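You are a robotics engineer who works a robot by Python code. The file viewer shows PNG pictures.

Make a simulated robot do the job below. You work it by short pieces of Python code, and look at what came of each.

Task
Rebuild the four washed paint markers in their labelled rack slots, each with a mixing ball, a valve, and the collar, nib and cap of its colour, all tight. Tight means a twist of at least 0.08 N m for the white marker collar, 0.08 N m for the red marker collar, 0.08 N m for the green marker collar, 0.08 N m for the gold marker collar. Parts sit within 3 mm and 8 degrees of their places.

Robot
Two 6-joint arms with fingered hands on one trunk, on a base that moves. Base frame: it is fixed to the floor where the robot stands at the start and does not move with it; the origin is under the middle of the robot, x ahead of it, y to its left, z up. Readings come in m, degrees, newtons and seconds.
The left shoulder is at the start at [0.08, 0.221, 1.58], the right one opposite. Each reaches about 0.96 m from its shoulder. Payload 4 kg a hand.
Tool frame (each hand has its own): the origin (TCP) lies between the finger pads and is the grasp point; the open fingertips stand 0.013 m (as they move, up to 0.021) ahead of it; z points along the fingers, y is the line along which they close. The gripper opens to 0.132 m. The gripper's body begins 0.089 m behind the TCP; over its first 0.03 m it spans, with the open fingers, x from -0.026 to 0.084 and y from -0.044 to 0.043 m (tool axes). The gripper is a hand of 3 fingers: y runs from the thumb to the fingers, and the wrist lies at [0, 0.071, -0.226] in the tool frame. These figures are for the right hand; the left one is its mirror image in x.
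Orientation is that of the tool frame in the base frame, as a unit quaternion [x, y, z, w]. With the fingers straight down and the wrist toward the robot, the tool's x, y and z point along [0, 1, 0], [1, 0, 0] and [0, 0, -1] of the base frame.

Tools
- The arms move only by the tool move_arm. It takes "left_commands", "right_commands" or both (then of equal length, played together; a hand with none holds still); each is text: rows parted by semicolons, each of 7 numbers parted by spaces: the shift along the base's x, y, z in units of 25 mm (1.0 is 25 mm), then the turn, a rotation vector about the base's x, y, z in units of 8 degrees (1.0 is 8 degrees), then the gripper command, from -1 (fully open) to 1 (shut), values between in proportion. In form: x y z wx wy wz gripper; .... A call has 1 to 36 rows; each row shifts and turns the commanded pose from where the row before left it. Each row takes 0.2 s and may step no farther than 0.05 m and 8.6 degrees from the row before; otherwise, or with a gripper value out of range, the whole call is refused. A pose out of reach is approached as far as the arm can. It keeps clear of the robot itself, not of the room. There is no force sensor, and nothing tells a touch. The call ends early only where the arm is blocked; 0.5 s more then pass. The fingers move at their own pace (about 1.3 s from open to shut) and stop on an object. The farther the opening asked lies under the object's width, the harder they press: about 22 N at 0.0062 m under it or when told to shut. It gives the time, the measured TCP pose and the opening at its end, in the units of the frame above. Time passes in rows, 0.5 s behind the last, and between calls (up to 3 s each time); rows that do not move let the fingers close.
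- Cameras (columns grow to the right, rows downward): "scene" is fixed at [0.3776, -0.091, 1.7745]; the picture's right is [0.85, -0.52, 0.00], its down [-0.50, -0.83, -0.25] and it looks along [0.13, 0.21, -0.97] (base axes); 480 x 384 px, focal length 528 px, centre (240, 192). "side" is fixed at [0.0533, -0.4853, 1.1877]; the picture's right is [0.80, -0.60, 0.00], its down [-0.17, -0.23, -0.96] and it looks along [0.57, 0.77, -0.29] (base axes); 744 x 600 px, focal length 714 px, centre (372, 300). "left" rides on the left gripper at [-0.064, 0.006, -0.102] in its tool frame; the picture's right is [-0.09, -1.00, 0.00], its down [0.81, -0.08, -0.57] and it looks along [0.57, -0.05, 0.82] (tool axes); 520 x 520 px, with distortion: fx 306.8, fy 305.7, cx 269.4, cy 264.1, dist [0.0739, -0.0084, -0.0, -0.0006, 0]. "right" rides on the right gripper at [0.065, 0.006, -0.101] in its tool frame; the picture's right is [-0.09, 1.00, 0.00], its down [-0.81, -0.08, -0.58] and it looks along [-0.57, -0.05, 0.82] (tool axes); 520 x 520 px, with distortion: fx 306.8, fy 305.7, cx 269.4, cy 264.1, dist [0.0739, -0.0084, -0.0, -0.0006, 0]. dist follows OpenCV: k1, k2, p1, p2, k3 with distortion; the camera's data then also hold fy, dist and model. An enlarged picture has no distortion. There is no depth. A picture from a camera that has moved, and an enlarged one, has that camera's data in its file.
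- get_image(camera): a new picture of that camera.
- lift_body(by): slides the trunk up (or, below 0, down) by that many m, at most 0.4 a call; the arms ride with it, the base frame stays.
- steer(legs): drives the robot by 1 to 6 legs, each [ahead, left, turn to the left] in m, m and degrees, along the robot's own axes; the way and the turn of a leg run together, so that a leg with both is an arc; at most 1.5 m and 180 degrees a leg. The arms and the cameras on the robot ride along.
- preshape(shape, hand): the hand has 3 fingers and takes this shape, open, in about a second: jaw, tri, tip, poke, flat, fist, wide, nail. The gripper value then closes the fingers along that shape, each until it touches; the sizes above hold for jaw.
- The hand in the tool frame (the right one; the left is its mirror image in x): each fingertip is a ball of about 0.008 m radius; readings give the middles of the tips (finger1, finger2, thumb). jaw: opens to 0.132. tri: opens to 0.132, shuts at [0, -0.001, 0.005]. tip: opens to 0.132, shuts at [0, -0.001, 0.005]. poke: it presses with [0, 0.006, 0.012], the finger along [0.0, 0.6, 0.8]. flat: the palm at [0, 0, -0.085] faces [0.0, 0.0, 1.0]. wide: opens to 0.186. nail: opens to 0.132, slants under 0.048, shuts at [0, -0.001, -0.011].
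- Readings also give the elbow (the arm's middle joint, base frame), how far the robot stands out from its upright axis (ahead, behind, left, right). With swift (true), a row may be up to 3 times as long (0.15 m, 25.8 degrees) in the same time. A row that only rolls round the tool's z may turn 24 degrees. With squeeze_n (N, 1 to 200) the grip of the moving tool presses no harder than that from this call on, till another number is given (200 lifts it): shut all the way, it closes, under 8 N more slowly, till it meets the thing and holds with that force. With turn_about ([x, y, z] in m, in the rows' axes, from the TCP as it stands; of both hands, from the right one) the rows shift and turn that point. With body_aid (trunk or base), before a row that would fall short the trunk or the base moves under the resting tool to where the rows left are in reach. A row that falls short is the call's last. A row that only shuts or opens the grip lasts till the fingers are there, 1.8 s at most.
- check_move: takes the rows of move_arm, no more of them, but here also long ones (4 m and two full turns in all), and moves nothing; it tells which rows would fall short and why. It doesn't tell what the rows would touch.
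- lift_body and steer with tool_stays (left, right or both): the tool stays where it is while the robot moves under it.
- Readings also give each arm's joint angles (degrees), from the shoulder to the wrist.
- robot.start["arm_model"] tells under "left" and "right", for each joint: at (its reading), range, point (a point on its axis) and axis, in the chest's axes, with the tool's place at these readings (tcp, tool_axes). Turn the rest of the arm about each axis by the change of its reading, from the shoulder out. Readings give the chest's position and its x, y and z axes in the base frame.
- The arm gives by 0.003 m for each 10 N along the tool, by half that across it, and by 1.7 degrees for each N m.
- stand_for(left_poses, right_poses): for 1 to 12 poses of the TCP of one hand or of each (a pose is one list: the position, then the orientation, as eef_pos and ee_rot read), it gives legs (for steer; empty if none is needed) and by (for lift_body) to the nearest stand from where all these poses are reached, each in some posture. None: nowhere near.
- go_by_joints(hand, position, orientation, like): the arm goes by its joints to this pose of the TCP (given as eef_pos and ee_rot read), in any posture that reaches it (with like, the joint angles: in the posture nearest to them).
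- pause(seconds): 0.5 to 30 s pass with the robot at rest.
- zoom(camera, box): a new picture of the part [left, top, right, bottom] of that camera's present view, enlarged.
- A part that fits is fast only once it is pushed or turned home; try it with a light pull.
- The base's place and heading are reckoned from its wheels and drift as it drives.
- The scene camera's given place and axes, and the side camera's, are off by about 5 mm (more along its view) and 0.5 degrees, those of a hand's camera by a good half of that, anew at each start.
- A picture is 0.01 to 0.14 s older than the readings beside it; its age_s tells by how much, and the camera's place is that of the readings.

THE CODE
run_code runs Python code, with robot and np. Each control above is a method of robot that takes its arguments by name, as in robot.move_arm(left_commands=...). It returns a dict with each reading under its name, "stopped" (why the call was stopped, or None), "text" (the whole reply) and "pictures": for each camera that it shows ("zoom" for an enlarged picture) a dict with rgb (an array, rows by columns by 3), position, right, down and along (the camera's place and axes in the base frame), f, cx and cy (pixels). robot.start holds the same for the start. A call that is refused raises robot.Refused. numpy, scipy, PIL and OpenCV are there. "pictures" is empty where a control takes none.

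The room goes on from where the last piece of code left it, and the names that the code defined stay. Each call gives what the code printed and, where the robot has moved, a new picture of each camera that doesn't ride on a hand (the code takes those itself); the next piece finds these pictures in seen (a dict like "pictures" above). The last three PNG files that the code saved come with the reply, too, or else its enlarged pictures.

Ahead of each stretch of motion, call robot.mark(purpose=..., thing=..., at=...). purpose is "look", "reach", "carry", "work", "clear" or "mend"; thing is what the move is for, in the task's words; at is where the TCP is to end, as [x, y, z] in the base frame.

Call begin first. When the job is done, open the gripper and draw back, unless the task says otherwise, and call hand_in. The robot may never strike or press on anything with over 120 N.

Request:
begin()

```text
The code runs in /workdir/runs/start0.
clock: 0.0
left_eef_pos: [0.7276, 0.2205, 1.0496]
left_ee_rot: [0.685, 0.685, 0.175, 0.175]
left_gripper_width: 0.1317
left_shape: jaw
left_fingertips: [[-0.0124, 0.0734, 0.0052], [0.013, 0.0739, 0.0052], [0.0004, -0.0748, 0.0051]]
left_joint angles: [0.0, 36.6, 0.0, 56.9, 0.0, -104.6, 0.0]
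left_elbow: [0.3331, 0.221, 1.3049]
right_eef_pos: [0.6732, -0.1153, 1.081]
right_ee_rot: [0.707, 0.707, -0.001, -0.001]
right_gripper_width: 0.1318
right_shape: jaw
right_fingertips: [[0.0131, 0.0741, 0.0053], [-0.012, 0.0735, 0.005], [-0.0003, -0.0746, 0.0037]]
right_joint angles: [-9.1, 60.7, 0.0, 15.3, 6.4, -115.4, 9.8]
right_elbow: [0.4193, -0.1659, 1.4274]
trunk travel left (down, up): [-0.832, 0.008]
robot x, y, heading: [0.0012, 0.0034, -0.3]
stands out: [0.807, 0.29, 0.293, 0.302]
chest position: [0.0068, 0.0009, 1.5796]
chest axes: [[1.0, 0.0, -0.0039], [0.0, 1.0, -0.0003], [0.0039, 0.0003, 1.0]]
at 0 s; pictures: scene, side
```

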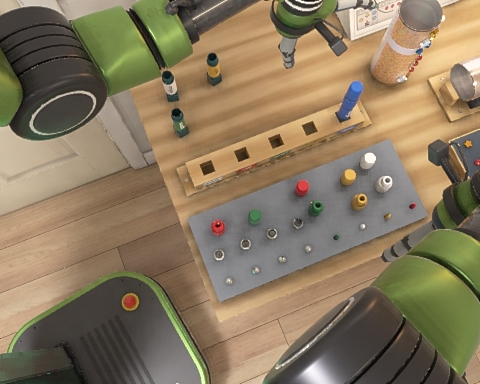

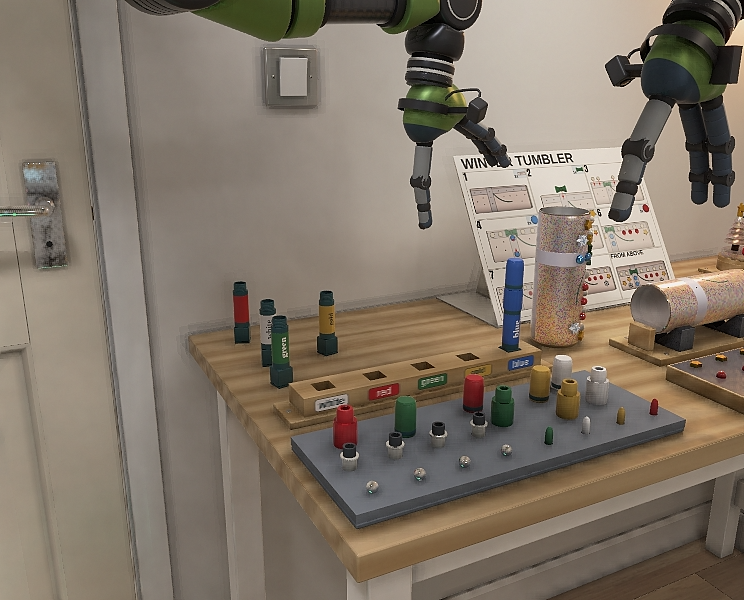

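```python
import numpy as np, cv2, json
from PIL import Image
print({k:(v if k not in('pictures','text') else None) for k,v in robot.start.items()})
for c,p in robot.start['pictures'].items():
    print(c,{k:v for k,v in p.items() if k!='rgb'})
z1=robot.zoom(camera='side',box=[210,250,420,430])
z2=robot.zoom(camera='side',box=[320,380,500,525])
z3=robot.zoom(camera='side',box=[470,330,690,480])
print(z1.keys())
for z in (z1,z2,z3): print({k:(v if k!='rgb' else v.shape) for k,v in z['pictures']['zoom'].items()})
```

```text
{'stopped': None, 'text': None, 'clock': 0.0, 'left_eef_pos': [0.7276, 0.2205, 1.0496], 'left_ee_rot': [0.685, 0.685, 0.175, 0.175], 'left_gripper_width': 0.1317, 'left_shape': 'jaw', 'left_fingertips': [[-0.0124, 0.0734, 0.0052], [0.013, 0.0739, 0.0052], [0.0004, -0.0748, 0.0051]], 'left_joint angles': [0.0, 36.6, 0.0, 56.9, 0.0, -104.6, 0.0], 'left_elbow': [0.3331, 0.221, 1.3049], 'right_eef_pos': [0.6732, -0.1153, 1.081], 'right_ee_rot': [0.707, 0.707, -0.001, -0.001], 'right_gripper_width': 0.1318, 'right_shape': 'jaw', 'right_fingertips': [[0.0131, 0.0741, 0.0053], [-0.012, 0.0735, 0.005], [-0.0003, -0.0746, 0.0037]], 'right_joint angles': [-9.1, 60.7, 0.0, 15.3, 6.4, -115.4, 9.8], 'right_elbow': [0.4193, -0.1659, 1.4274], 'trunk travel left (down, up)': [-0.832, 0.008], 'robot x, y, heading': [0.0012, 0.0034, -0.3], 'stands out': [0.807, 0.29, 0.293, 0.302], 'chest position': [0.0068, 0.0009, 1.5796], 'chest axes': [[1.0, 0.0, -0.0039], [0.0, 1.0, -0.0003], [0.0039, 0.0003, 1.0]], 'pictures': None, 'arm_model': {'left': {'at': [0.0, 36.55, 0.0, 56.88, 0.0, -104.62, 0.0], 'range': [[-107.0, 107.0], [-66.0, 124.0], [0.0, 0.0], [2.0, 147.0], [-164.0, 164.0], [-115.0, 115.0], [-172.0, 172.0]], 'point': [[0.0734, 0.2203, 0.1041], [0.0738, 0.2203, 0.0005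], [0.1411, 0.2203, -0.0896], [0.3287, 0.2204, -0.2771], [0.4403, 0.2204, -0.308], [0.6724, 0.2204, -0.2932], [0.6591, 0.2204, -0.3619]], 'axis': [[-0.0039, -0.0003, 1.0], [0.0, -1.0, -0.0003], [0.0, 0.0, 0.0], [0.0, -1.0, -0.0003], [-0.998, 0.0, -0.0638], [0.0, -1.0, -0.0003], [0.1902, -0.0003, 0.9817]], 'slides': [False, False, False, False, False, False, False], 'tcp': [0.7201, 0.2205, -0.5247], 'tool_axes': [[0.0, 1.0, 0.0003], [0.8743, -0.0002, 0.4854], [0.4854, 0.0003, -0.8743]]}, 'right': {'at': [-9.08, 60.67, 0.0, 15.29, 6.43, -115.35, 9.76], 'range': [[-107.0, 107.0], [-66.0, 124.0], [0.0, 0.0], [2.0, 147.0], [-164.0, 164.0], [-115.0, 115.0], [-172.0, 172.0]], 'point': [[0.0734, -0.2214, 0.104], [0.0738, -0.2213, 0.0004], [0.1708, -0.2058, -0.0544], [0.4155, -0.1667, -0.1489], [0.5115, -0.1514, -0.2118], [0.7346, -0.1158, -0.2674], [0.6899, -0.1158, -0.3212]], 'axis': [[0.0039, 0.0003, -1.0], [0.1579, -0.9875, 0.0003], [0.0, 0.0, 0.0], [0.1579, -0.9875, 0.0003], [0.9589, 0.1532, -0.2387], [0.1305, -0.9855, -0.1084], [-0.6382, 0.0002, -0.7699]], 'slides': [False, False, False, False, False, False, False], 'tcp': [0.6652, -0.1157, -0.4934], 'tool_axes': [[0.0, 1.0, 0.0002], [1.0, 0.0, 0.006], [0.006, 0.0002, -1.0]]}}}
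scene {'position': array([ 0.3776, -0.091 ,  1.7745]), 'right': array([ 0.8536, -0.5209,  0.    ]), 'down': array([-0.5046, -0.8269, -0.2482]), 'along': array([ 0.1293,  0.2119, -0.9687]), 'f': 527.5, 'cx': 240.0, 'cy': 192.0, 'age_s': 0.092}
right {'position': array([ 0.6797, -0.0512,  1.1819]), 'right': array([ 0.9957, -0.0924, -0.0031]), 'down': array([-0.0737, -0.8144,  0.5756]), 'along': array([-0.0556, -0.5729, -0.8177]), 'f': 306.8, 'cx': 269.4, 'cy': 264.1, 'fy': 305.7, 'dist': array([ 0.0739, -0.0084, -0.    , -0.0006,  0.    ]), 'model': 'radial', 'age_s': 0.015}
left {'position': array([0.6837, 0.1573, 1.1406]), 'right': array([-0.8749, -0.0925, -0.4753]), 'down': array([-0.3416,  0.8137,  0.4703]), 'along': array([ 0.3432,  0.5738, -0.7436]), 'f': 306.8, 'cx': 269.4, 'cy': 264.1, 'fy': 305.7, 'dist': array([ 0.0739, -0.0084, -0.    , -0.0006,  0.    ]), 'model': 'radial', 'age_s': 0.045}
side {'position': array([ 0.0533, -0.4853,  1.1877]), 'right': array([ 0.8035, -0.5953,  0.    ]), 'down': array([-0.172 , -0.2321, -0.9574]), 'along': array([ 0.5699,  0.7693, -0.2889]), 'f': 714.4, 'cx': 372.0, 'cy': 300.0, 'age_s': 0.054}
dict_keys(['stopped', 'text', '3.33 times; it has an f, cx and cy of its own', 'pictures'])
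{'position': array([ 0.0533, -0.4853,  1.1877]), 'right': array([ 0.8035, -0.5953,  0.    ]), 'down': array([-0.172 , -0.2321, -0.9574]), 'along': array([ 0.5699,  0.7693, -0.2889]), 'f': 2381.2, 'cx': 562.0, 'cy': 166.7, 'age_s': 0.054, 'rgb': (600, 744, 3)}
{'position': array([ 0.0533, -0.4853,  1.1877]), 'right': array([ 0.8035, -0.5953,  0.    ]), 'down': array([-0.172 , -0.2321, -0.9574]), 'along': array([ 0.5699,  0.7693, -0.2889]), 'f': 2952.7, 'cx': 214.9, 'cy': -330.3, 'age_s': 0.054, 'rgb': (600, 744, 3)}
{'position': array([ 0.0533, -0.4853,  1.1877]), 'right': array([ 0.8035, -0.5953,  0.    ]), 'down': array([-0.172 , -0.2321, -0.9574]), 'along': array([ 0.5699,  0.7693, -0.2889]), 'f': 2415.8, 'cx': -331.4, 'cy': -55.1, 'age_s': 0.054, 'rgb': (600, 744, 3)}
at 0 s; pictures: 002_zoom.png, 003_zoom.png, 004_zoom.png
```

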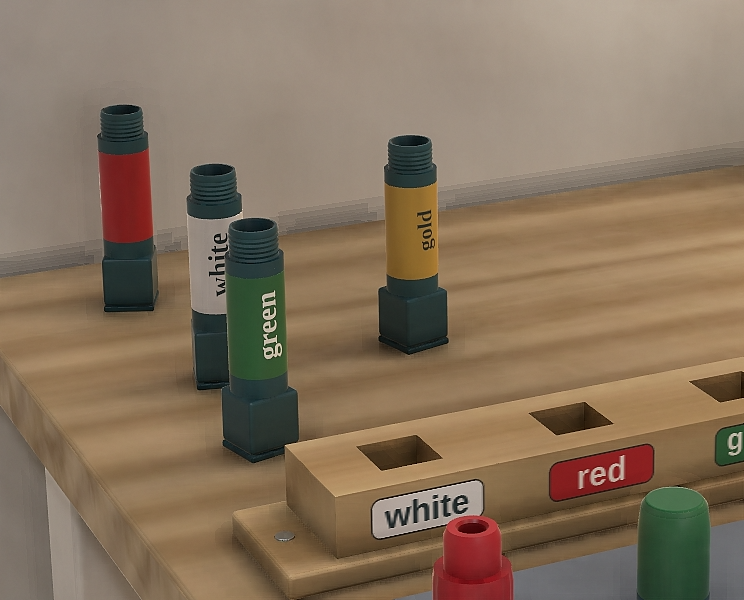

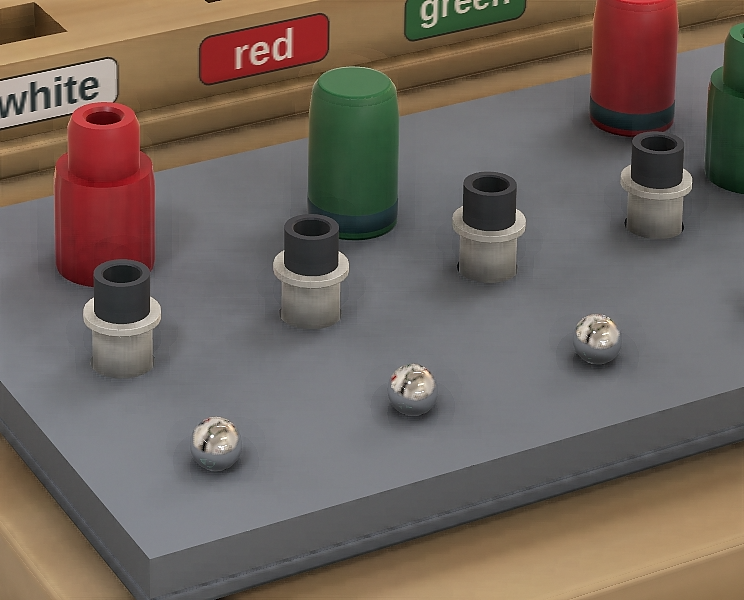

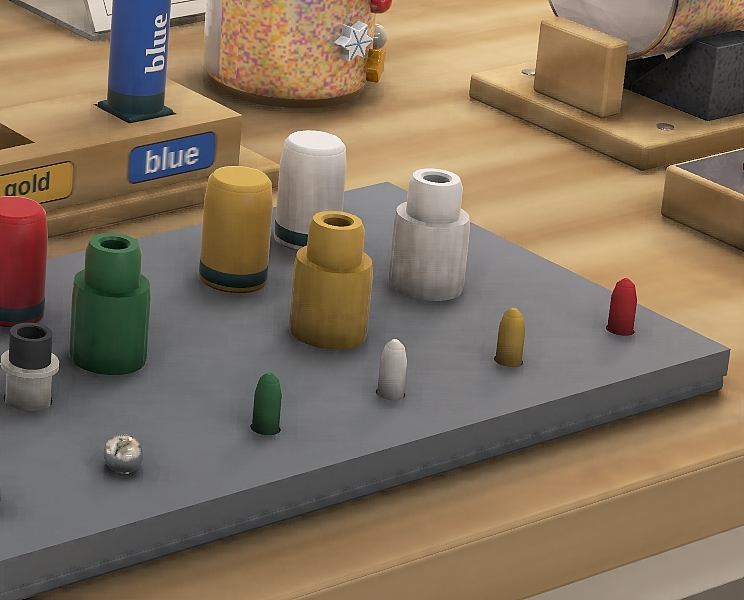

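```python
z4=robot.zoom(camera='scene',box=[140,40,290,160])
z5=robot.zoom(camera='scene',box=[180,180,330,300])
z6=robot.zoom(camera='scene',box=[280,130,430,250])
for z in (z4,z5,z6): print({k:(v if k!='rgb' else v.shape) for k,v in z['pictures']['zoom'].items()})
```

```text
{'position': array([ 0.3776, -0.091 ,  1.7745]), 'right': array([ 0.8536, -0.5209,  0.    ]), 'down': array([-0.5046, -0.8269, -0.2482]), 'along': array([ 0.1293,  0.2119, -0.9687]), 'f': 1688.1, 'cx': 320.0, 'cy': 486.4, 'age_s': 0.092, 'rgb': (384, 480, 3)}
{'position': array([ 0.3776, -0.091 ,  1.7745]), 'right': array([ 0.8536, -0.5209,  0.    ]), 'down': array([-0.5046, -0.8269, -0.2482]), 'along': array([ 0.1293,  0.2119, -0.9687]), 'f': 1688.1, 'cx': 192.0, 'cy': 38.4, 'age_s': 0.092, 'rgb': (384, 480, 3)}
{'position': array([ 0.3776, -0.091 ,  1.7745]), 'right': array([ 0.8536, -0.5209,  0.    ]), 'down': array([-0.5046, -0.8269, -0.2482]), 'along': array([ 0.1293,  0.2119, -0.9687]), 'f': 1688.1, 'cx': -128.0, 'cy': 198.4, 'age_s': 0.092, 'rgb': (384, 480, 3)}
at 0 s; pictures: 005_zoom.png, 006_zoom.png, 007_zoom.png
```

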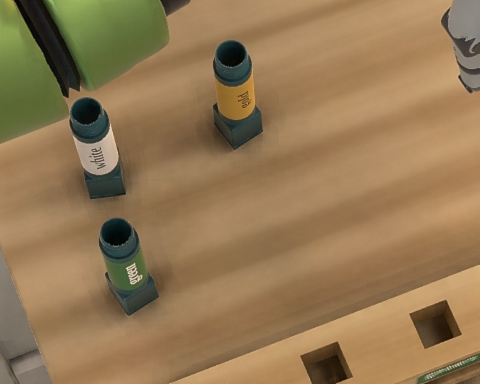

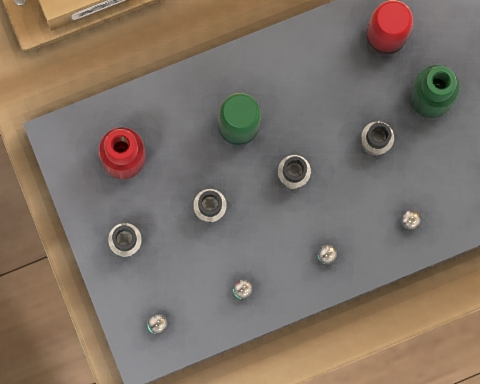

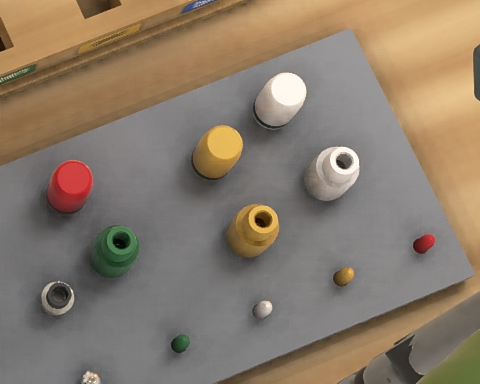

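```python
z7=robot.zoom(camera='side',box=[440,245,590,385])
Image.fromarray(z7['pictures']['zoom']['rgb']).save('a.png')
l=robot.get_image(camera='left')['pictures']['left']; r=robot.get_image(camera='right')['pictures']['right']
Image.fromarray(l['rgb']).save('l.png');Image.fromarray(r['rgb']).save('r.png')
```

```text
at 0 s; pictures: a.png, l.png, r.png
```

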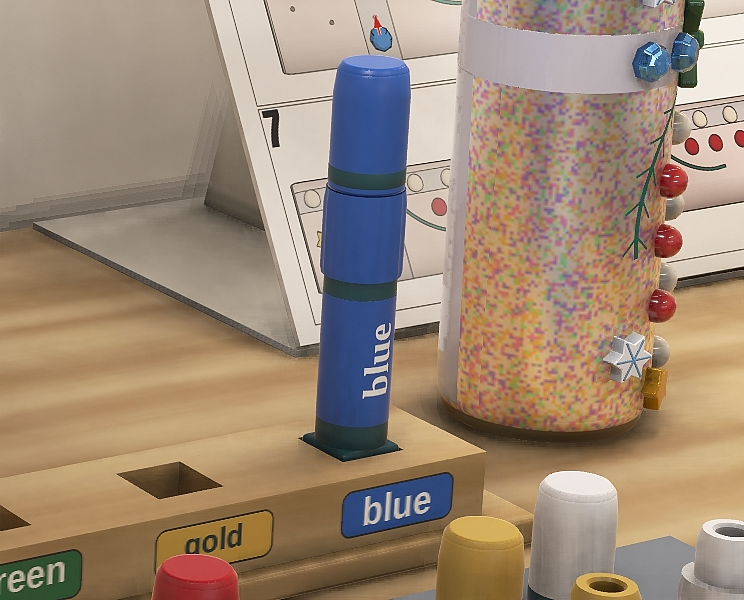

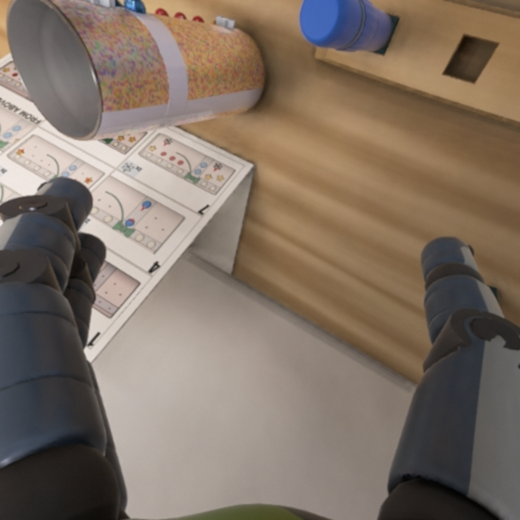

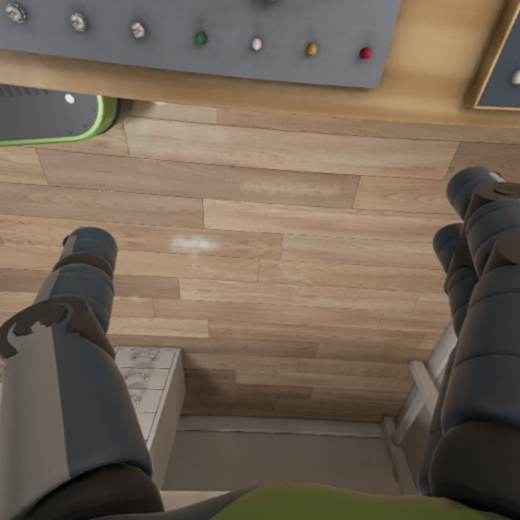

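```python
def Z(z): return z['pictures']['zoom']
def ray(c,u,v):
    if 'dist' in c and c.get('dist') is not None:
        K=np.array([[c['f'],0,c['cx']],[0,c['fy'],c['cy']],[0,0,1]])
        x,y=cv2.undistortPoints(np.array([[[u,v]]],float),K,np.array(c['dist']))[0,0]
    else:
        x=(u-c['cx'])/c['f']; y=(v-c['cy'])/c.get('fy',c['f'])
    d=c['along']+x*c['right']+y*c['down']
    return np.array(c['position']),d/np.linalg.norm(d)
def proj(c,P):
    P=np.atleast_2d(P)-c['position']
    zc=P@c['along']; x=P@c['right']/zc; y=P@c['down']/zc
    if 'dist' in c and c.get('dist') is not None:
        k1,k2,p1,p2,k3=c['dist']; r2=x*x+y*y; s=1+k1*r2+k2*r2*r2+k3*r2**3
        x,y=x*s+2*p1*x*y+p2*(r2+2*x*x), y*s+p1*(r2+2*y*y)+2*p2*x*y
    return np.stack([c['f']*x+c['cx'],c.get('fy',c['f'])*y+c['cy']],1)
def tri(*obs):
    A=np.zeros((3,3));b=np.zeros(3);R=[]
    for c,u,v in obs:
        o,d=ray(c,u,v);M=np.eye(3)-np.outer(d,d);A+=M;b+=M@o;R.append((o,M))
    P=np.linalg.solve(A,b)
    return P,[np.linalg.norm(M@(P-o)) for o,M in R]
def onz(c,u,v,z):
    o,d=ray(c,u,v);return o+d*(z-o[2])/d[2]
np.set_printoptions(precision=4,suppress=True,linewidth=160)
pairs={'bw':((z1,212,170),(z4,88,112)),'bg':((z1,253,225),(z4,118,232)),'bo':((z1,409,141),(z4,232,55)),
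'sred':((z1,571,418),(z4,326,364)),
'ball1':((z2,216,444),(z5,157,324)),'ball2':((z2,413,389),(z5,243,289)),'ball3':((z2,597,339),(z5,327,254)),'ball4':((z3,123,454),(z5,411,219)),
'v1':((z2,122,271),(z5,124,237)),'v2':((z2,311,226),(z5,210,203)),'v3':((z2,490,183),(z5,295,169)),'v4':((z2,658,142),(z5,379,134)),
'colred':((z2,104,115),(z5,121,145)),'capgreen':((z2,354,81),(z5,240,112)),
'colgreen':((z3,114,243),(z6,121,240)),'colgold':((z3,337,220),(z6,262,218)),'colwhite':((z3,437,177),(z6,344,160)),
'capgold':((z3,238,177),(z6,225,143)),'capwhite':((z3,314,140),(z6,288,90)),
'ngreen':((z3,270,374),(z6,182,342)),'nwhite':((z3,395,340),(z6,266,307)),'ngold':((z3,513,309),(z6,349,273)),'nred':((z3,626,279),(z6,430,240)),
'matc':((z3,728,350),(z6,474,276)),'matc2':((z3,388,182),(z6,351,30))}
for k,(a,b) in pairs.items():
    P,e=tri((Z(a[0]),a[1],a[2]),(Z(b[0]),b[1],b[2]));print(k,P,np.round(e,4))
```

```text
bw [0.4958 0.3542 0.9033] [0.0001 0.0001]
bg [0.4743 0.2823 0.9026] [0.0002 0.0002]
bo [0.5838 0.342  0.9034] [0.0006 0.0006]
sred [0.544  0.1731 0.8423] [0.001 0.001]
ball1 [ 0.4025 -0.0137  0.8283] [0.0004 0.0004]
ball2 [ 0.4533 -0.0222  0.8285] [0.0004 0.0004]
ball3 [ 0.504  -0.0303  0.8281] [0.0006 0.0006]
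ball4 [ 0.5551 -0.0384  0.8277] [0.0008 0.0008]
v1 [0.4108 0.0348 0.8481] [0.0002 0.0002]
v2 [0.4611 0.0261 0.848 ] [0.0003 0.0003]
v3 [0.5115 0.0175 0.848 ] [0.0006 0.0006]
v4 [0.5624 0.0096 0.8477] [0.0009 0.0009]
colred [0.4345 0.0765 0.8661] [0.0002 0.0002]
capgreen [0.5003 0.0583 0.8641] [0.0005 0.0005]
colgreen [0.6048 0.0153 0.8651] [0.001 0.001]
colgold [ 0.6788 -0.0154  0.8648] [0.0015 0.0015]
colwhite [ 0.7371 -0.0119  0.865 ] [0.0017 0.0017]
capgold [0.6858 0.032  0.8631] [0.0006 0.0006]
capwhite [0.7341 0.0388 0.8636] [0.0012 0.0012]
ngreen [ 0.6074 -0.0489  0.8429] [0.0015 0.0015]
nwhite [ 0.6587 -0.0569  0.8428] [0.0013 0.0013]
ngold [ 0.7097 -0.0651  0.8424] [0.0012 0.0012]
nred [ 0.7601 -0.0737  0.8425] [0.0016 0.0016]
matc [ 0.777  -0.1036  0.8229] [0.0014 0.0014]
matc2 [0.8032 0.0554 0.8246] [0.0016 0.0016]
at 0 s; pictures: none, as the robot has not moved
```

```python
def zoomc(cam,cx,cy,k=6):
    W,H={'side':(744,600),'scene':(480,384),'left':(520,520),'right':(520,520)}[cam]
    w,h=W/k,H/k
    l=min(max(cx-w/2,0),W-w);t=min(max(cy-h/2,0),H-h)
    return robot.zoom(camera=cam,box=[int(round(l)),int(round(t)),int(round(l+w)),int(round(t+h))])['pictures']['zoom']
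def save(c,name,s=1,pts=None):
    im=c['rgb'] if isinstance(c,dict) else c
    im=np.ascontiguousarray(im).copy()
    if s!=1: im=cv2.resize(im,None,fx=s,fy=s,interpolation=cv2.INTER_CUBIC)
    Image.fromarray(im).save(name)
S1=zoomc('side',370,440);S2=zoomc('side',300,345);S3=zoomc('side',600,400)
for s in(S1,S2,S3):print(s['f'],s['cx'],s['cy'])
```

```text
4286.1 384.0 -540.0
4286.1 804.0 30.0
4286.1 -996.0 -300.0
at 0 s; pictures: 011_zoom.png, 012_zoom.png, 013_zoom.png
```

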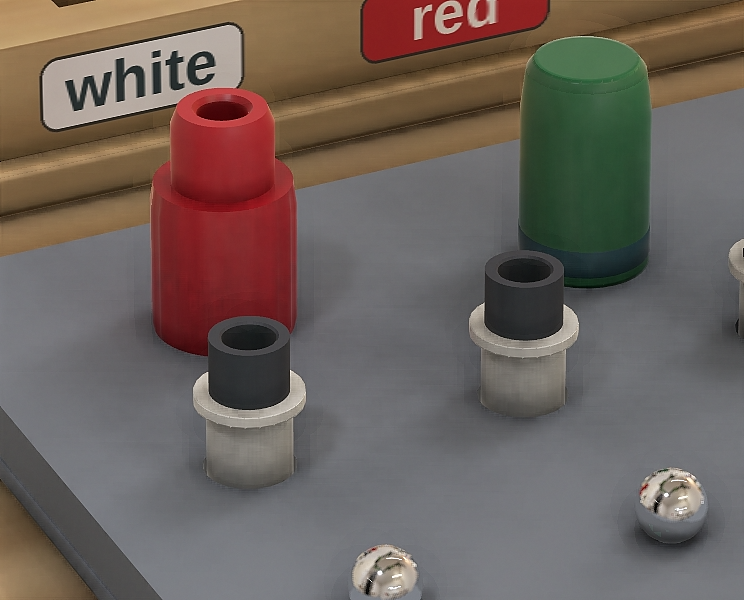

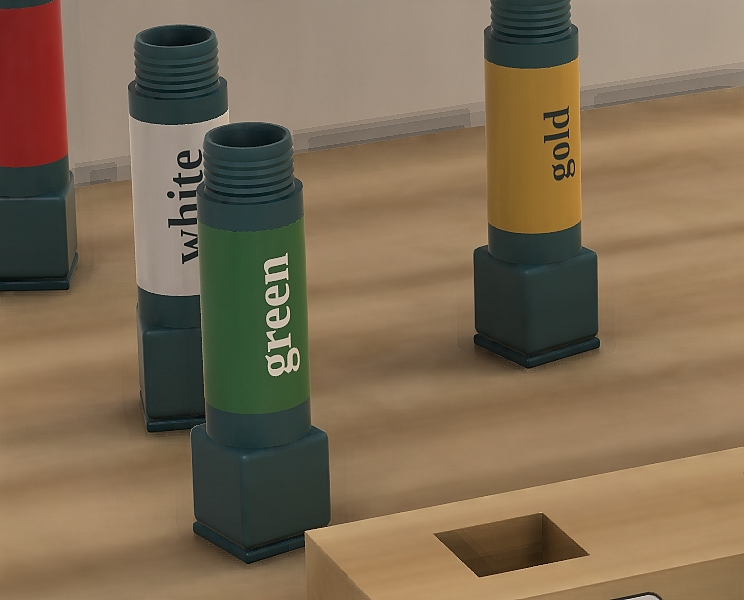

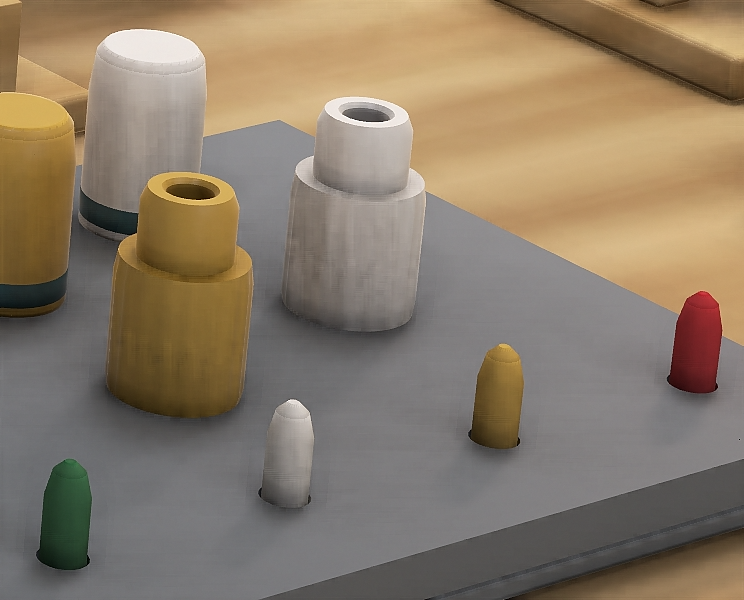

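```python
import time
H1=robot.zoom(camera='side',box=[540,60,744,230]);H2=robot.zoom(camera='side',box=[360,70,560,235])
from scipy.spatial.transform import Rotation as Rot
from scipy.optimize import least_squares
AM=robot.start['arm_model']
def fk(side,q,chest_p=None,chest_R=None,full=False):
    m=AM[side];R=np.eye(3);t=np.zeros(3);pts=[]
    for i in range(7):
        p=np.array(m['point'][i]);pts.append(R@p+t)
        a=np.array(m['axis'][i])
        if np.linalg.norm(a)<.5: continue
        Ri=Rot.from_rotvec(a/np.linalg.norm(a)*np.radians(q[i]-m['at'][i])).as_matrix()
        t=t+R@(p-Ri@p);R=R@Ri
    P=R@np.array(m['tcp'])+t;T=R@np.array(m['tool_axes']).T
    cp=np.array(robot.start['chest position']) if chest_p is None else np.array(chest_p)
    cR=np.array(robot.start['chest axes']).T if chest_R is None else chest_R
    if full: return cp+cR@P,cR@T,[cp+cR@p for p in pts]
    return cp+cR@P,cR@T
for s in('left','right'):
    P,T=fk(s,robot.start[s+'_joint angles']);print(P,robot.start[s+'_eef_pos'],Rot.from_matrix(T).as_quat())
print([m for m in dir(robot) if not m.startswith('_')])
```

```text
[0.7255 0.2212 1.0527] [0.7276, 0.2205, 1.0496] [0.6847 0.6847 0.1765 0.1765]
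[ 0.6702 -0.1149  1.0841] [0.6732, -0.1153, 1.081] [0.7071 0.7071 0.0003 0.0011]
['Refused', 'start']
at 0 s; pictures: 014_zoom.png, 015_zoom.png
```

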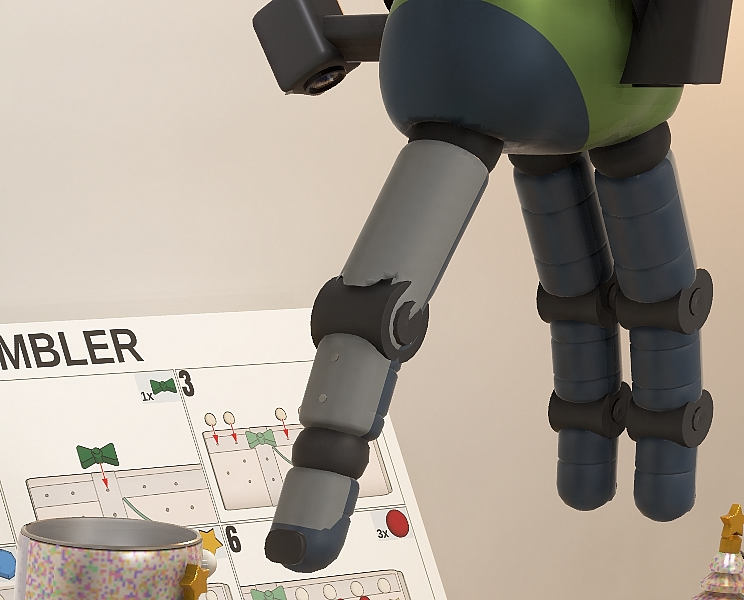

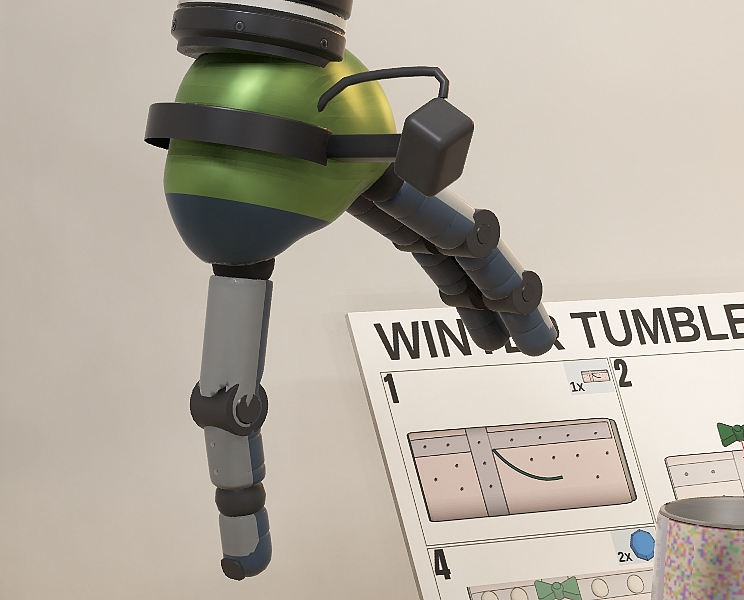

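```python
S4=zoomc('side',345,375);S5=zoomc('side',465,350);S6=zoomc('side',275,320)
for s in(S4,S5,S6):print(s['f'],s['cx'],s['cy'])
```

```text
4286.1 534.0 -150.0
4286.1 -186.0 0.0
4286.1 954.0 180.0
at 0 s; pictures: 016_zoom.png, 017_zoom.png, 018_zoom.png
```

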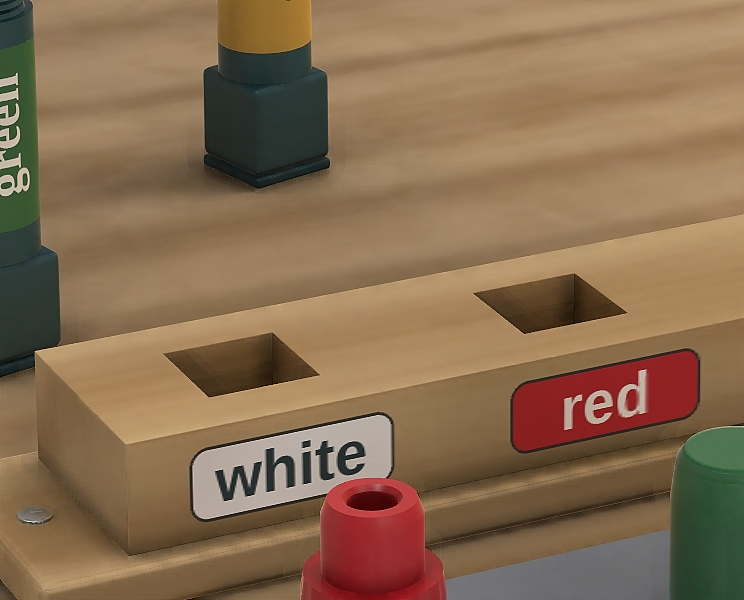

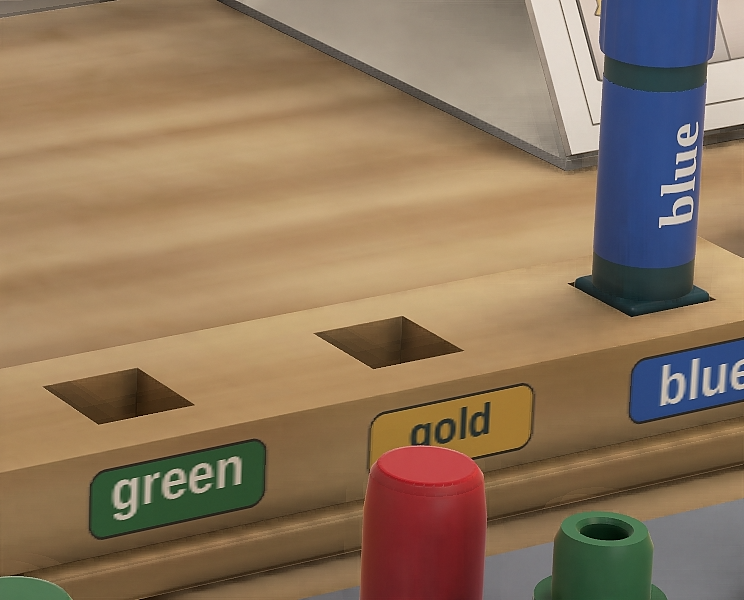

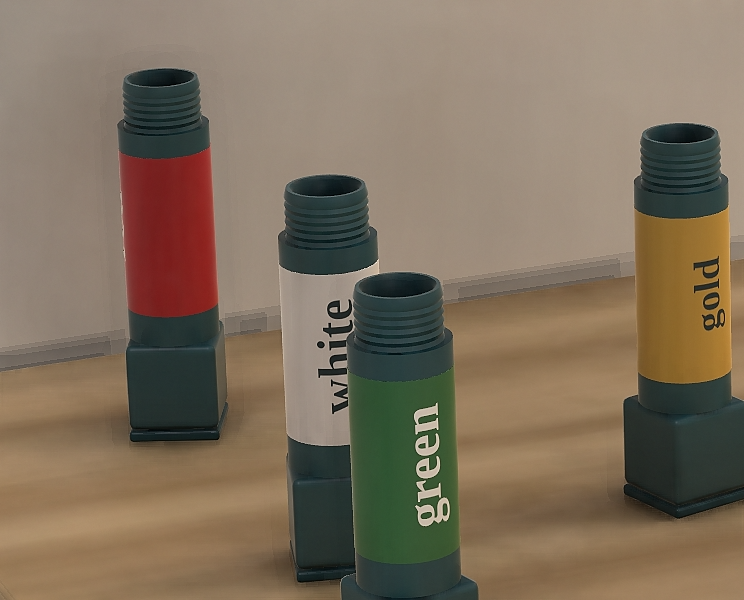

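```python
C1=zoomc('scene',225,160);C2=zoomc('scene',295,135);C3=zoomc('scene',190,100,5)
for s in(C1,C2,C3):print(s['f'],s['cx'],s['cy'])
save(C1,'a.png',2);save(C2,'b.png',2);save(C3,'c.png',2)
```

```text
3165.1 330.0 384.0
3165.1 -90.0 534.0
2637.6 490.0 652.0
at 0 s; pictures: a.png, b.png, c.png
```

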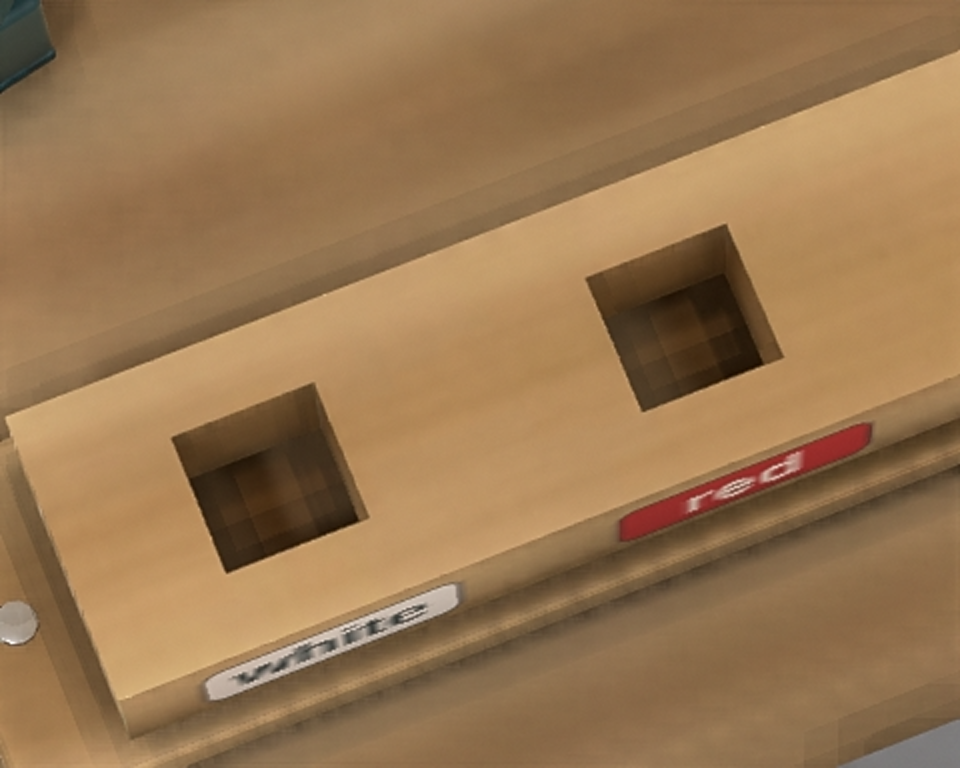

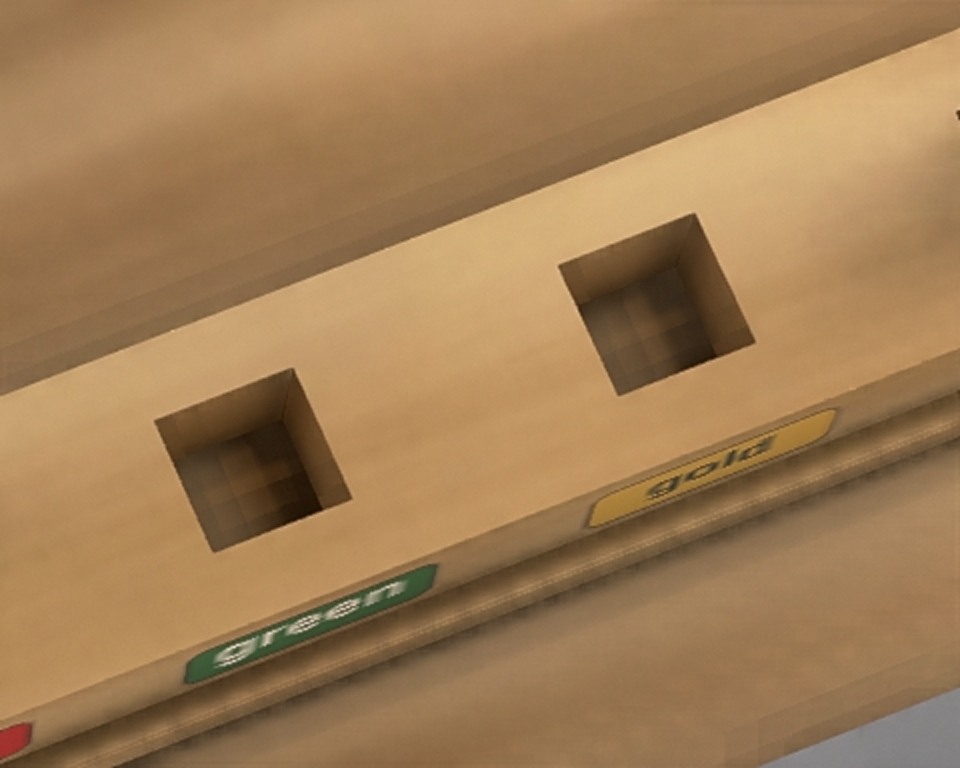

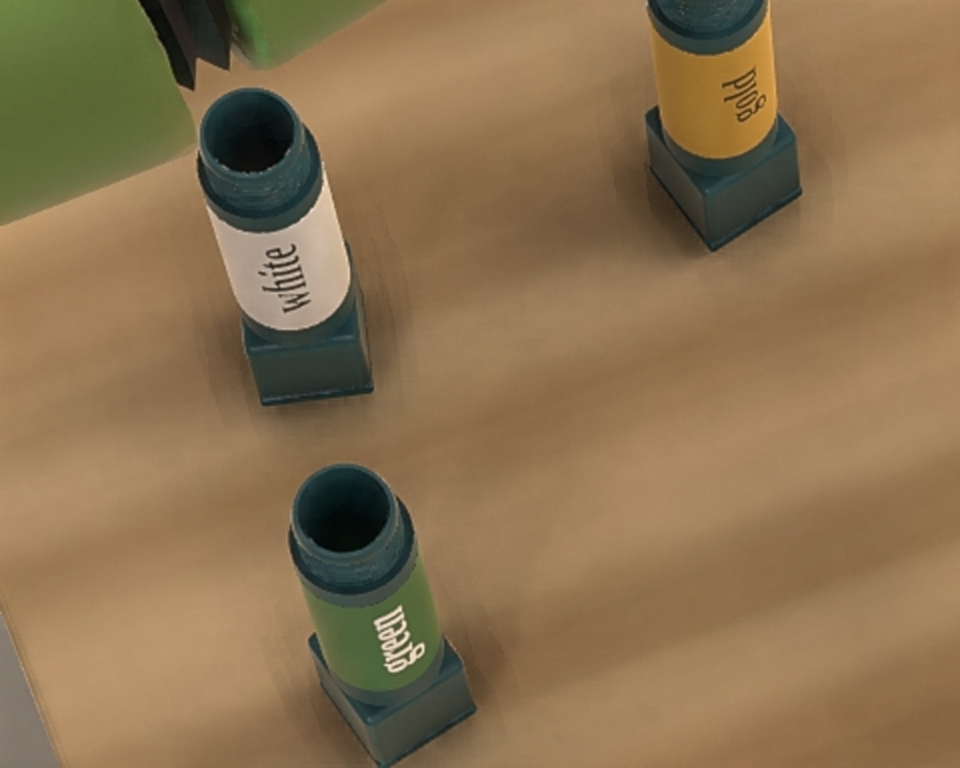

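```python
slotobs={'white':(S4,[(164,353),(273,333),(320,374),(209,397)],C1,[(171,437),(315,382),(370,517),(227,574)]),
'red':(S4,[(473,293),(575,273.5),(627,313),(524,334)],C1,[(585,278),(727,224),(784,357),(643,412)]),
'green':(S5,[(44,387),(138,368),(194,405),(99,424)],C2,[(154,420),(294,367),(353,498),(214,553)]),
'gold':(S5,[(314,333),(403,316),(464,350),(374,369)],C2,[(557,266),(695,213),(756,343),(619,396)])}
slot0={}
for k,(a,pa,b,pb) in slotobs.items():
    P=np.array([tri((a,*u),(b,v[0]/2,v[1]/2))[0] for u,v in zip(pa,pb)])
    e=np.roll(P,-1,0)-P
    slot0[k]=P.mean(0)
    print(k,P.mean(0),np.linalg.norm(e,axis=1),np.degrees(np.arctan2(e[:,1],e[:,0])))
# feet: bottom corners
def edge(c,pts,z):
    P=np.array([onz(c,*p,z) for p in pts]);e=np.diff(P,axis=0);return P,np.linalg.norm(e,axis=1),np.degrees(np.arctan2(e[:,1],e[:,0]))
print('gold',tri((S4,258,188),(C3,713/2,250/2)),tri((S4,330,167),(C3,803/2,192/2)),tri((S4,203,163),(C3,650/2,168/2)))
print('green',tri((S2,247,563),(C3,385/2,768/2)),tri((S2,193,531),(C3,320/2,682/2)))
print('white',tri((S2,146,432),(C3,262/2,405/2)))
for z in (0.811,):
    print('gold',edge(S4,[(203,163),(258,188),(330,167)],z),edge(C3,[(325,84),(356.5,125),(401.5,96)],z))
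    print('white',edge(C3,[(131,202.5),(187,196)],z))
    print('green',edge(C3,[(160,341),(192.5,384),(238.5,355)],z))
    print('red',edge(S6,[(130,441),(220,439),(228,412)],z))
print('redtop',onz(S6,161,77,0.9034))
def Ryaw(psi): return Rot.from_euler('z',psi,degrees=True).as_matrix()@np.array([[0,1,0],[1,0,0],[0,0,-1.]]).T
def ik(side,P,R,q0,cz):
    m=AM[side];idx=[0,1,3,4,5,6];cp=np.array(robot.start['chest position']);cp[2]=cz
    lo=np.array([m['range'][i][0] for i in idx]);hi=np.array([m['range'][i][1] for i in idx])
    def f(x):
        q=np.zeros(7);q[idx]=x;p,T=fk(side,q,cp)
        return np.r_[(p-P)*5,Rot.from_matrix(T@R.T).as_rotvec()]
    s=least_squares(f,np.clip(np.array(q0)[idx],lo+1e-3,hi-1e-3),bounds=(lo,hi),xtol=1e-8,max_nfev=60)
    q=np.zeros(7);q[idx]=s.x
    return q,np.linalg.norm(s.fun)
for side in('left','right'):
  for cz in(1.58,1.45):
    for P in([0.55,0.173,0.92],):
        print(side,cz,P)
        for sg in(1,-1):
            q=robot.start[side+'_joint angles']
            for psi in range(0,200,20):
                q,e=ik(side,np.array(P),Ryaw(sg*psi),q,cz);print('  ',sg*psi,np.round(q),round(e,3))
```

```text
white [0.4753 0.1831 0.8429] [0.0238 0.0235 0.0237 0.0236] [ -9.2363 -99.6616 171.0614  80.5144]
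red [0.5433 0.1718 0.8427] [0.0238 0.0233 0.0236 0.0234] [ -9.5426 -99.5625 170.6731  80.8687]
green [0.6114 0.1606 0.8427] [0.0236 0.0232 0.0236 0.0236] [ -9.621  -99.5482 171.249   80.4451]
gold [0.6793 0.1491 0.8427] [0.0238 0.0235 0.0235 0.0233] [ -9.2658 -99.5234 170.3278  81.2231]
gold (array([0.5743, 0.3314, 0.811 ]), [np.float64(0.0009337656989406088), np.float64(0.0009337656989405318)]) (array([0.5961, 0.3329, 0.811 ]), [np.float64(0.0010066976405340377), np.float64(0.0010066976405340305)]) (array([0.5726, 0.3533, 0.8111]), [np.float64(0.0008528901285898539), np.float64(0.0008528901285897457)])
green (array([0.4639, 0.2713, 0.8103]), [np.float64(0.00021950300801216137), np.float64(0.00021950300801216457)]) (array([0.4622, 0.2929, 0.8108]), [np.float64(0.0005867725517500877), np.float64(0.0005867725517500187)])
white (array([0.4811, 0.3494, 0.8111]), [np.float64(0.0004493388422801151), np.float64(0.00044933884228016757)])
gold (array([[0.5733, 0.3528, 0.811 ],
       [0.5749, 0.3307, 0.811 ],
       [0.5967, 0.332 , 0.811 ]]), array([0.0222, 0.0219]), array([-85.7299,   3.5645])) (array([[0.5719, 0.3538, 0.811 ],
       [0.5735, 0.332 , 0.811 ],
       [0.5953, 0.3334, 0.811 ]]), array([0.0219, 0.0218]), array([-85.6881,   3.8825]))
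white (array([[0.4807, 0.3497, 0.811 ],
       [0.5009, 0.3406, 0.811 ]]), array([0.0222]), array([-24.2215]))
green (array([[0.4617, 0.2932, 0.811 ],
       [0.4637, 0.2712, 0.811 ],
       [0.4849, 0.2723, 0.811 ]]), array([0.0221, 0.0212]), array([-84.8513,   2.8597]))
red (array([[0.4927, 0.4582, 0.811 ],
       [0.5116, 0.446 , 0.811 ],
       [0.5226, 0.4628, 0.811 ]]), array([0.0226, 0.0201]), array([-32.8282,  56.9707]))
redtop [0.5081 0.461  0.9034]
left 1.58 [0.55, 0.173, 0.92]
   0 [  -5.   31.    0.   43.    4. -114.    5.] 0.0
   20 [  -3.   29.    0.   46.   15. -112.   24.] 0.0
   40 [  -0.   26.    0.   51.   26. -108.   41.] 0.0
   60 [   1.   22.    0.   57.   34. -101.   59.] 0.0
   80 [  3.  18.   0.  64.  39. -91.  75.] 0.0
   100 [  3.  13.   0.  70.  40. -80.  91.] 0.0
   120 [  2.   9.   0.  75.  38. -68. 109.] 0.0
   140 [ -0.   6.   0.  79.  30. -56. 130.] 0.0
   160 [ -3.   4.   0.  81.  14. -48. 157.] 0.0
   180 [ -2.   3.   0.  82.   9. -45. 172.] 0.153
   0 [  -5.   31.    0.   43.    4. -114.    5.] 0.0
   -20 [  -8.   30.    0.   44.   -9. -113.  -13.] 0.0
   -40 [ -10.   28.    0.   48.  -20. -110.  -31.] 0.0
   -60 [ -12.   25.    0.   53.  -30. -105.  -49.] 0.0
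   -80 [-14.  20.   0.  60. -36. -97. -65.] 0.0
   -100 [-14.  16.   0.  66. -40. -87. -82.] 0.0
   -120 [-14.  11.   0.  72. -40. -75. -98.] 0.0
   -140 [ -13.    8.    0.   77.  -35.  -63. -117.] 0.0
   -160 [ -10.    5.    0.   80.  -24.  -52. -141.] 0.0
   -180 [  -7.    4.    0.   82.   -6.  -46. -170.] 0.0
left 1.45 [0.55, 0.173, 0.92]
   0 [  -5.   14.    0.   83.    5. -115.    8.] 0.481
   20 [  -4.   15.    0.   83.   20. -115.   34.] 0.411
   40 [  -1.   17.    0.   83.   31. -115.   56.] 0.271
   60 [   1.   18.    0.   84.   38. -115.   74.] 0.085
   80 [   3.   16.    0.   88.   41. -109.   90.] 0.0
   100 [  3.  12.   0.  93.  40. -97. 105.] 0.0
   120 [  2.   9.   0.  97.  35. -86. 122.] 0.0
   140 [ -0.   6.   0. 101.  25. -76. 141.] 0.0
   160 [ -3.   4.   0. 103.  11. -69. 163.] 0.0
   180 [ -2.   3.   0. 104.   8. -66. 172.] 0.195
   0 [  -5.   14.    0.   83.    5. -115.    8.] 0.481
   -20 [  -7.   15.    0.   83.  -11. -115.  -19.] 0.462
   -40 [  -9.   16.    0.   83.  -25. -115.  -44.] 0.36
   -60 [ -11.   17.    0.   83.  -35. -115.  -64.] 0.198
   -80 [ -14.   18.    0.   85.  -40. -115.  -80.] 0.001
   -100 [ -14.   15.    0.   90.  -41. -104.  -96.] 0.0
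   -120 [ -14.   11.    0.   95.  -38.  -92. -112.] 0.0
   -140 [ -13.    8.    0.   99.  -31.  -81. -130.] 0.0
   -160 [ -10.    5.    0.  102.  -20.  -72. -150.] 0.0
   -180 [  -7.    4.    0.  104.   -6.  -68. -172.] 0.012
right 1.58 [0.55, 0.173, 0.92]
   0 [-36.  50.   0.  12.  22. -85.  30.] 0.259
   20 [-38.  50.   0.  12.  11. -89.  15.] 0.289
   40 [-40.  50.   0.  12.  -0. -90.  -0.] 0.299
   60 [-42.  50.   0.  12. -12. -89. -15.] 0.289
   80 [-44.  50.   0.  12. -22. -85. -30.] 0.259
   100 [-45.  49.   0.  12. -32. -79. -44.] 0.213
   120 [-46.  49.   0.  12. -40. -72. -57.] 0.153
   140 [-46.  48.   0.  12. -45. -62. -71.] 0.085
   160 [-46.  47.   0.  12. -48. -52. -85.] 0.015
   180 [-45.  52.   0.   2. -52. -36. -97.] 0.036
   0 [-36.  50.   0.  12.  22. -85.  30.] 0.259
   -20 [-35.  49.   0.  12.  32. -79.  44.] 0.212
   -40 [-34.  49.   0.  12.  40. -72.  57.] 0.152
   -60 [-34.  48.   0.  12.  45. -62.  71.] 0.084
   -80 [-34.  47.   0.  12.  48. -52.  85.] 0.015
   -100 [-35.  52.   0.   2.  52. -36.  97.] 0.036
   -120 [-37.  51.   0.   2.  40. -23. 124.] 0.081
   -140 [-39.  51.   0.   2.   8. -16. 172.] 0.101
   -160 [-36.  50.   0.   2.  20. -13. 172.] 0.282
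   -180 [-34.  47.   0.   2.  34.  -5. 172.] 0.491
right 1.45 [0.55, 0.173, 0.92]
   0 [ -36.   60.    0.   12.   23. -103.   35.] 0.044
   20 [ -38.   60.    0.   12.   12. -107.   18.] 0.076
   40 [ -40.   60.    0.   12.   -0. -108.   -0.] 0.088
   60 [ -42.   60.    0.   12.  -12. -107.  -18.] 0.077
   80 [ -44.   60.    0.   12.  -23. -103.  -35.] 0.044
   100 [-45.  64.   0.   3. -32. -92. -48.] 0.0
   120 [-46.  63.   0.   2. -38. -84. -63.] 0.065
   140 [-47.  63.   0.   2. -43. -75. -78.] 0.14
   160 [-47.  63.   0.   2. -43. -64. -95.] 0.217
   180 [ -45.   63.    0.    2.  -38.  -54. -115.] 0.286
   0 [ -36.   60.    0.   12.   23. -103.   35.] 0.044
   -20 [-35.  64.   0.   2.  32. -92.  48.] 0.0
   -40 [-34.  63.   0.   2.  38. -84.  63.] 0.066
   -60 [-33.  63.   0.   2.  43. -75.  78.] 0.141
   -80 [-33.  63.   0.   2.  43. -64.  95.] 0.217
   -100 [-35.  63.   0.   2.  38. -54. 115.] 0.286
   -120 [-37.  63.   0.   2.  24. -44. 143.] 0.336
   -140 [-39.  63.   0.   2.   7. -40. 172.] 0.359
   -160 [-35.  62.   0.   2.  16. -37. 172.] 0.495
   -180 [-31.  60.   0.   2.  27. -33. 172.] 0.711
at 0 s; pictures: none, as the robot has not moved
```

```python
def feas(side,P,cz,psis):
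    out=''
    for psi in psis:
        ok=False
        for q0 in ([-10,25,0,50,np.clip(psi/2,-40,40),-90,np.clip(psi*.9,-170,170)],):
            q,e=ik(side,np.array(P),Ryaw(psi),q0,cz)
            if e<2e-3: ok=True
        out+=('#' if q[3]>15 else '+') if ok else '.'
    return out
psis=list(range(-180,181,15))
print(psis)
T={'redbarrel':[0.508,0.461,0.88],'slotW':[0.475,0.183,0.885],'slotWhi':[0.475,0.183,0.98],'slotG':[0.679,0.149,0.885],'slotGhi':[0.679,0.149,0.98],'ball1':[0.4025,-0.0137,0.835],'ball4':[0.555,-0.038,0.835],'colwhite':[0.737,-0.012,0.85],'nred':[0.76,-0.074,0.84],'nredhi':[0.76,-0.074,0.93]}
for k,P in T.items():
    print(k)
    for cz in(1.58,1.52,1.46,1.40,1.34):
        print('   ',cz,feas('left',P,cz,psis))
```

```text
[-180, -165, -150, -135, -120, -105, -90, -75, -60, -45, -30, -15, 0, 15, 30, 45, 60, 75, 90, 105, 120, 135, 150, 165, 180]
redbarrel
    1.58 ...########+.....########
    1.52 ...###########.##########
    1.46 ...########.......#######
    1.4 ...#######.........######
    1.34 ...######...........#####
slotW
    1.58 ###########..###########.
    1.52 #########.......########.
    1.46 .######..........#######.
    1.4 .######...........######.
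    1.34 .#####.............#####.
slotWhi
    1.58 ########........########.
    1.52 .######..........#######.
    1.46 .#####............######.
    1.4 .####..............#####.
    1.34 .###................###..
slotG
    1.58 ##....................##.
    1.52 #####..............#####.
    1.46 #######..........#######.
    1.4 ##########....+#########.
    1.34 .#######........########.
slotGhi
    1.58 #######...........######.
    1.52 #########......+########.
    1.46 ########...++...########.
    1.4 .######..........#######.
    1.34 .#####............#####..
ball1
    1.58 ######################...
    1.52 ########....##########...
    1.46 ######........########...
    1.4 #####..........#######...
    1.34 ####............######...
ball4
    1.58 ##.................###...
    1.52 #####...........######...
    1.46 ########.....#########...
    1.4 #######.......########...
    1.34 ######.........#######...
colwhite
    1.58 .........................
    1.52 .........................
    1.46 .........................
    1.4 ##...................##..
    1.34 ####...............####..
nred
    1.58 .........................
    1.52 .........................
    1.46 .........................
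    1.4 .........................
    1.34 .........................
nredhi
    1.58 .........................
    1.52 .........................
    1.46 .........................
    1.4 #....................##..
    1.34 ##..................###..
at 0 s; pictures: none, as the robot has not moved
```

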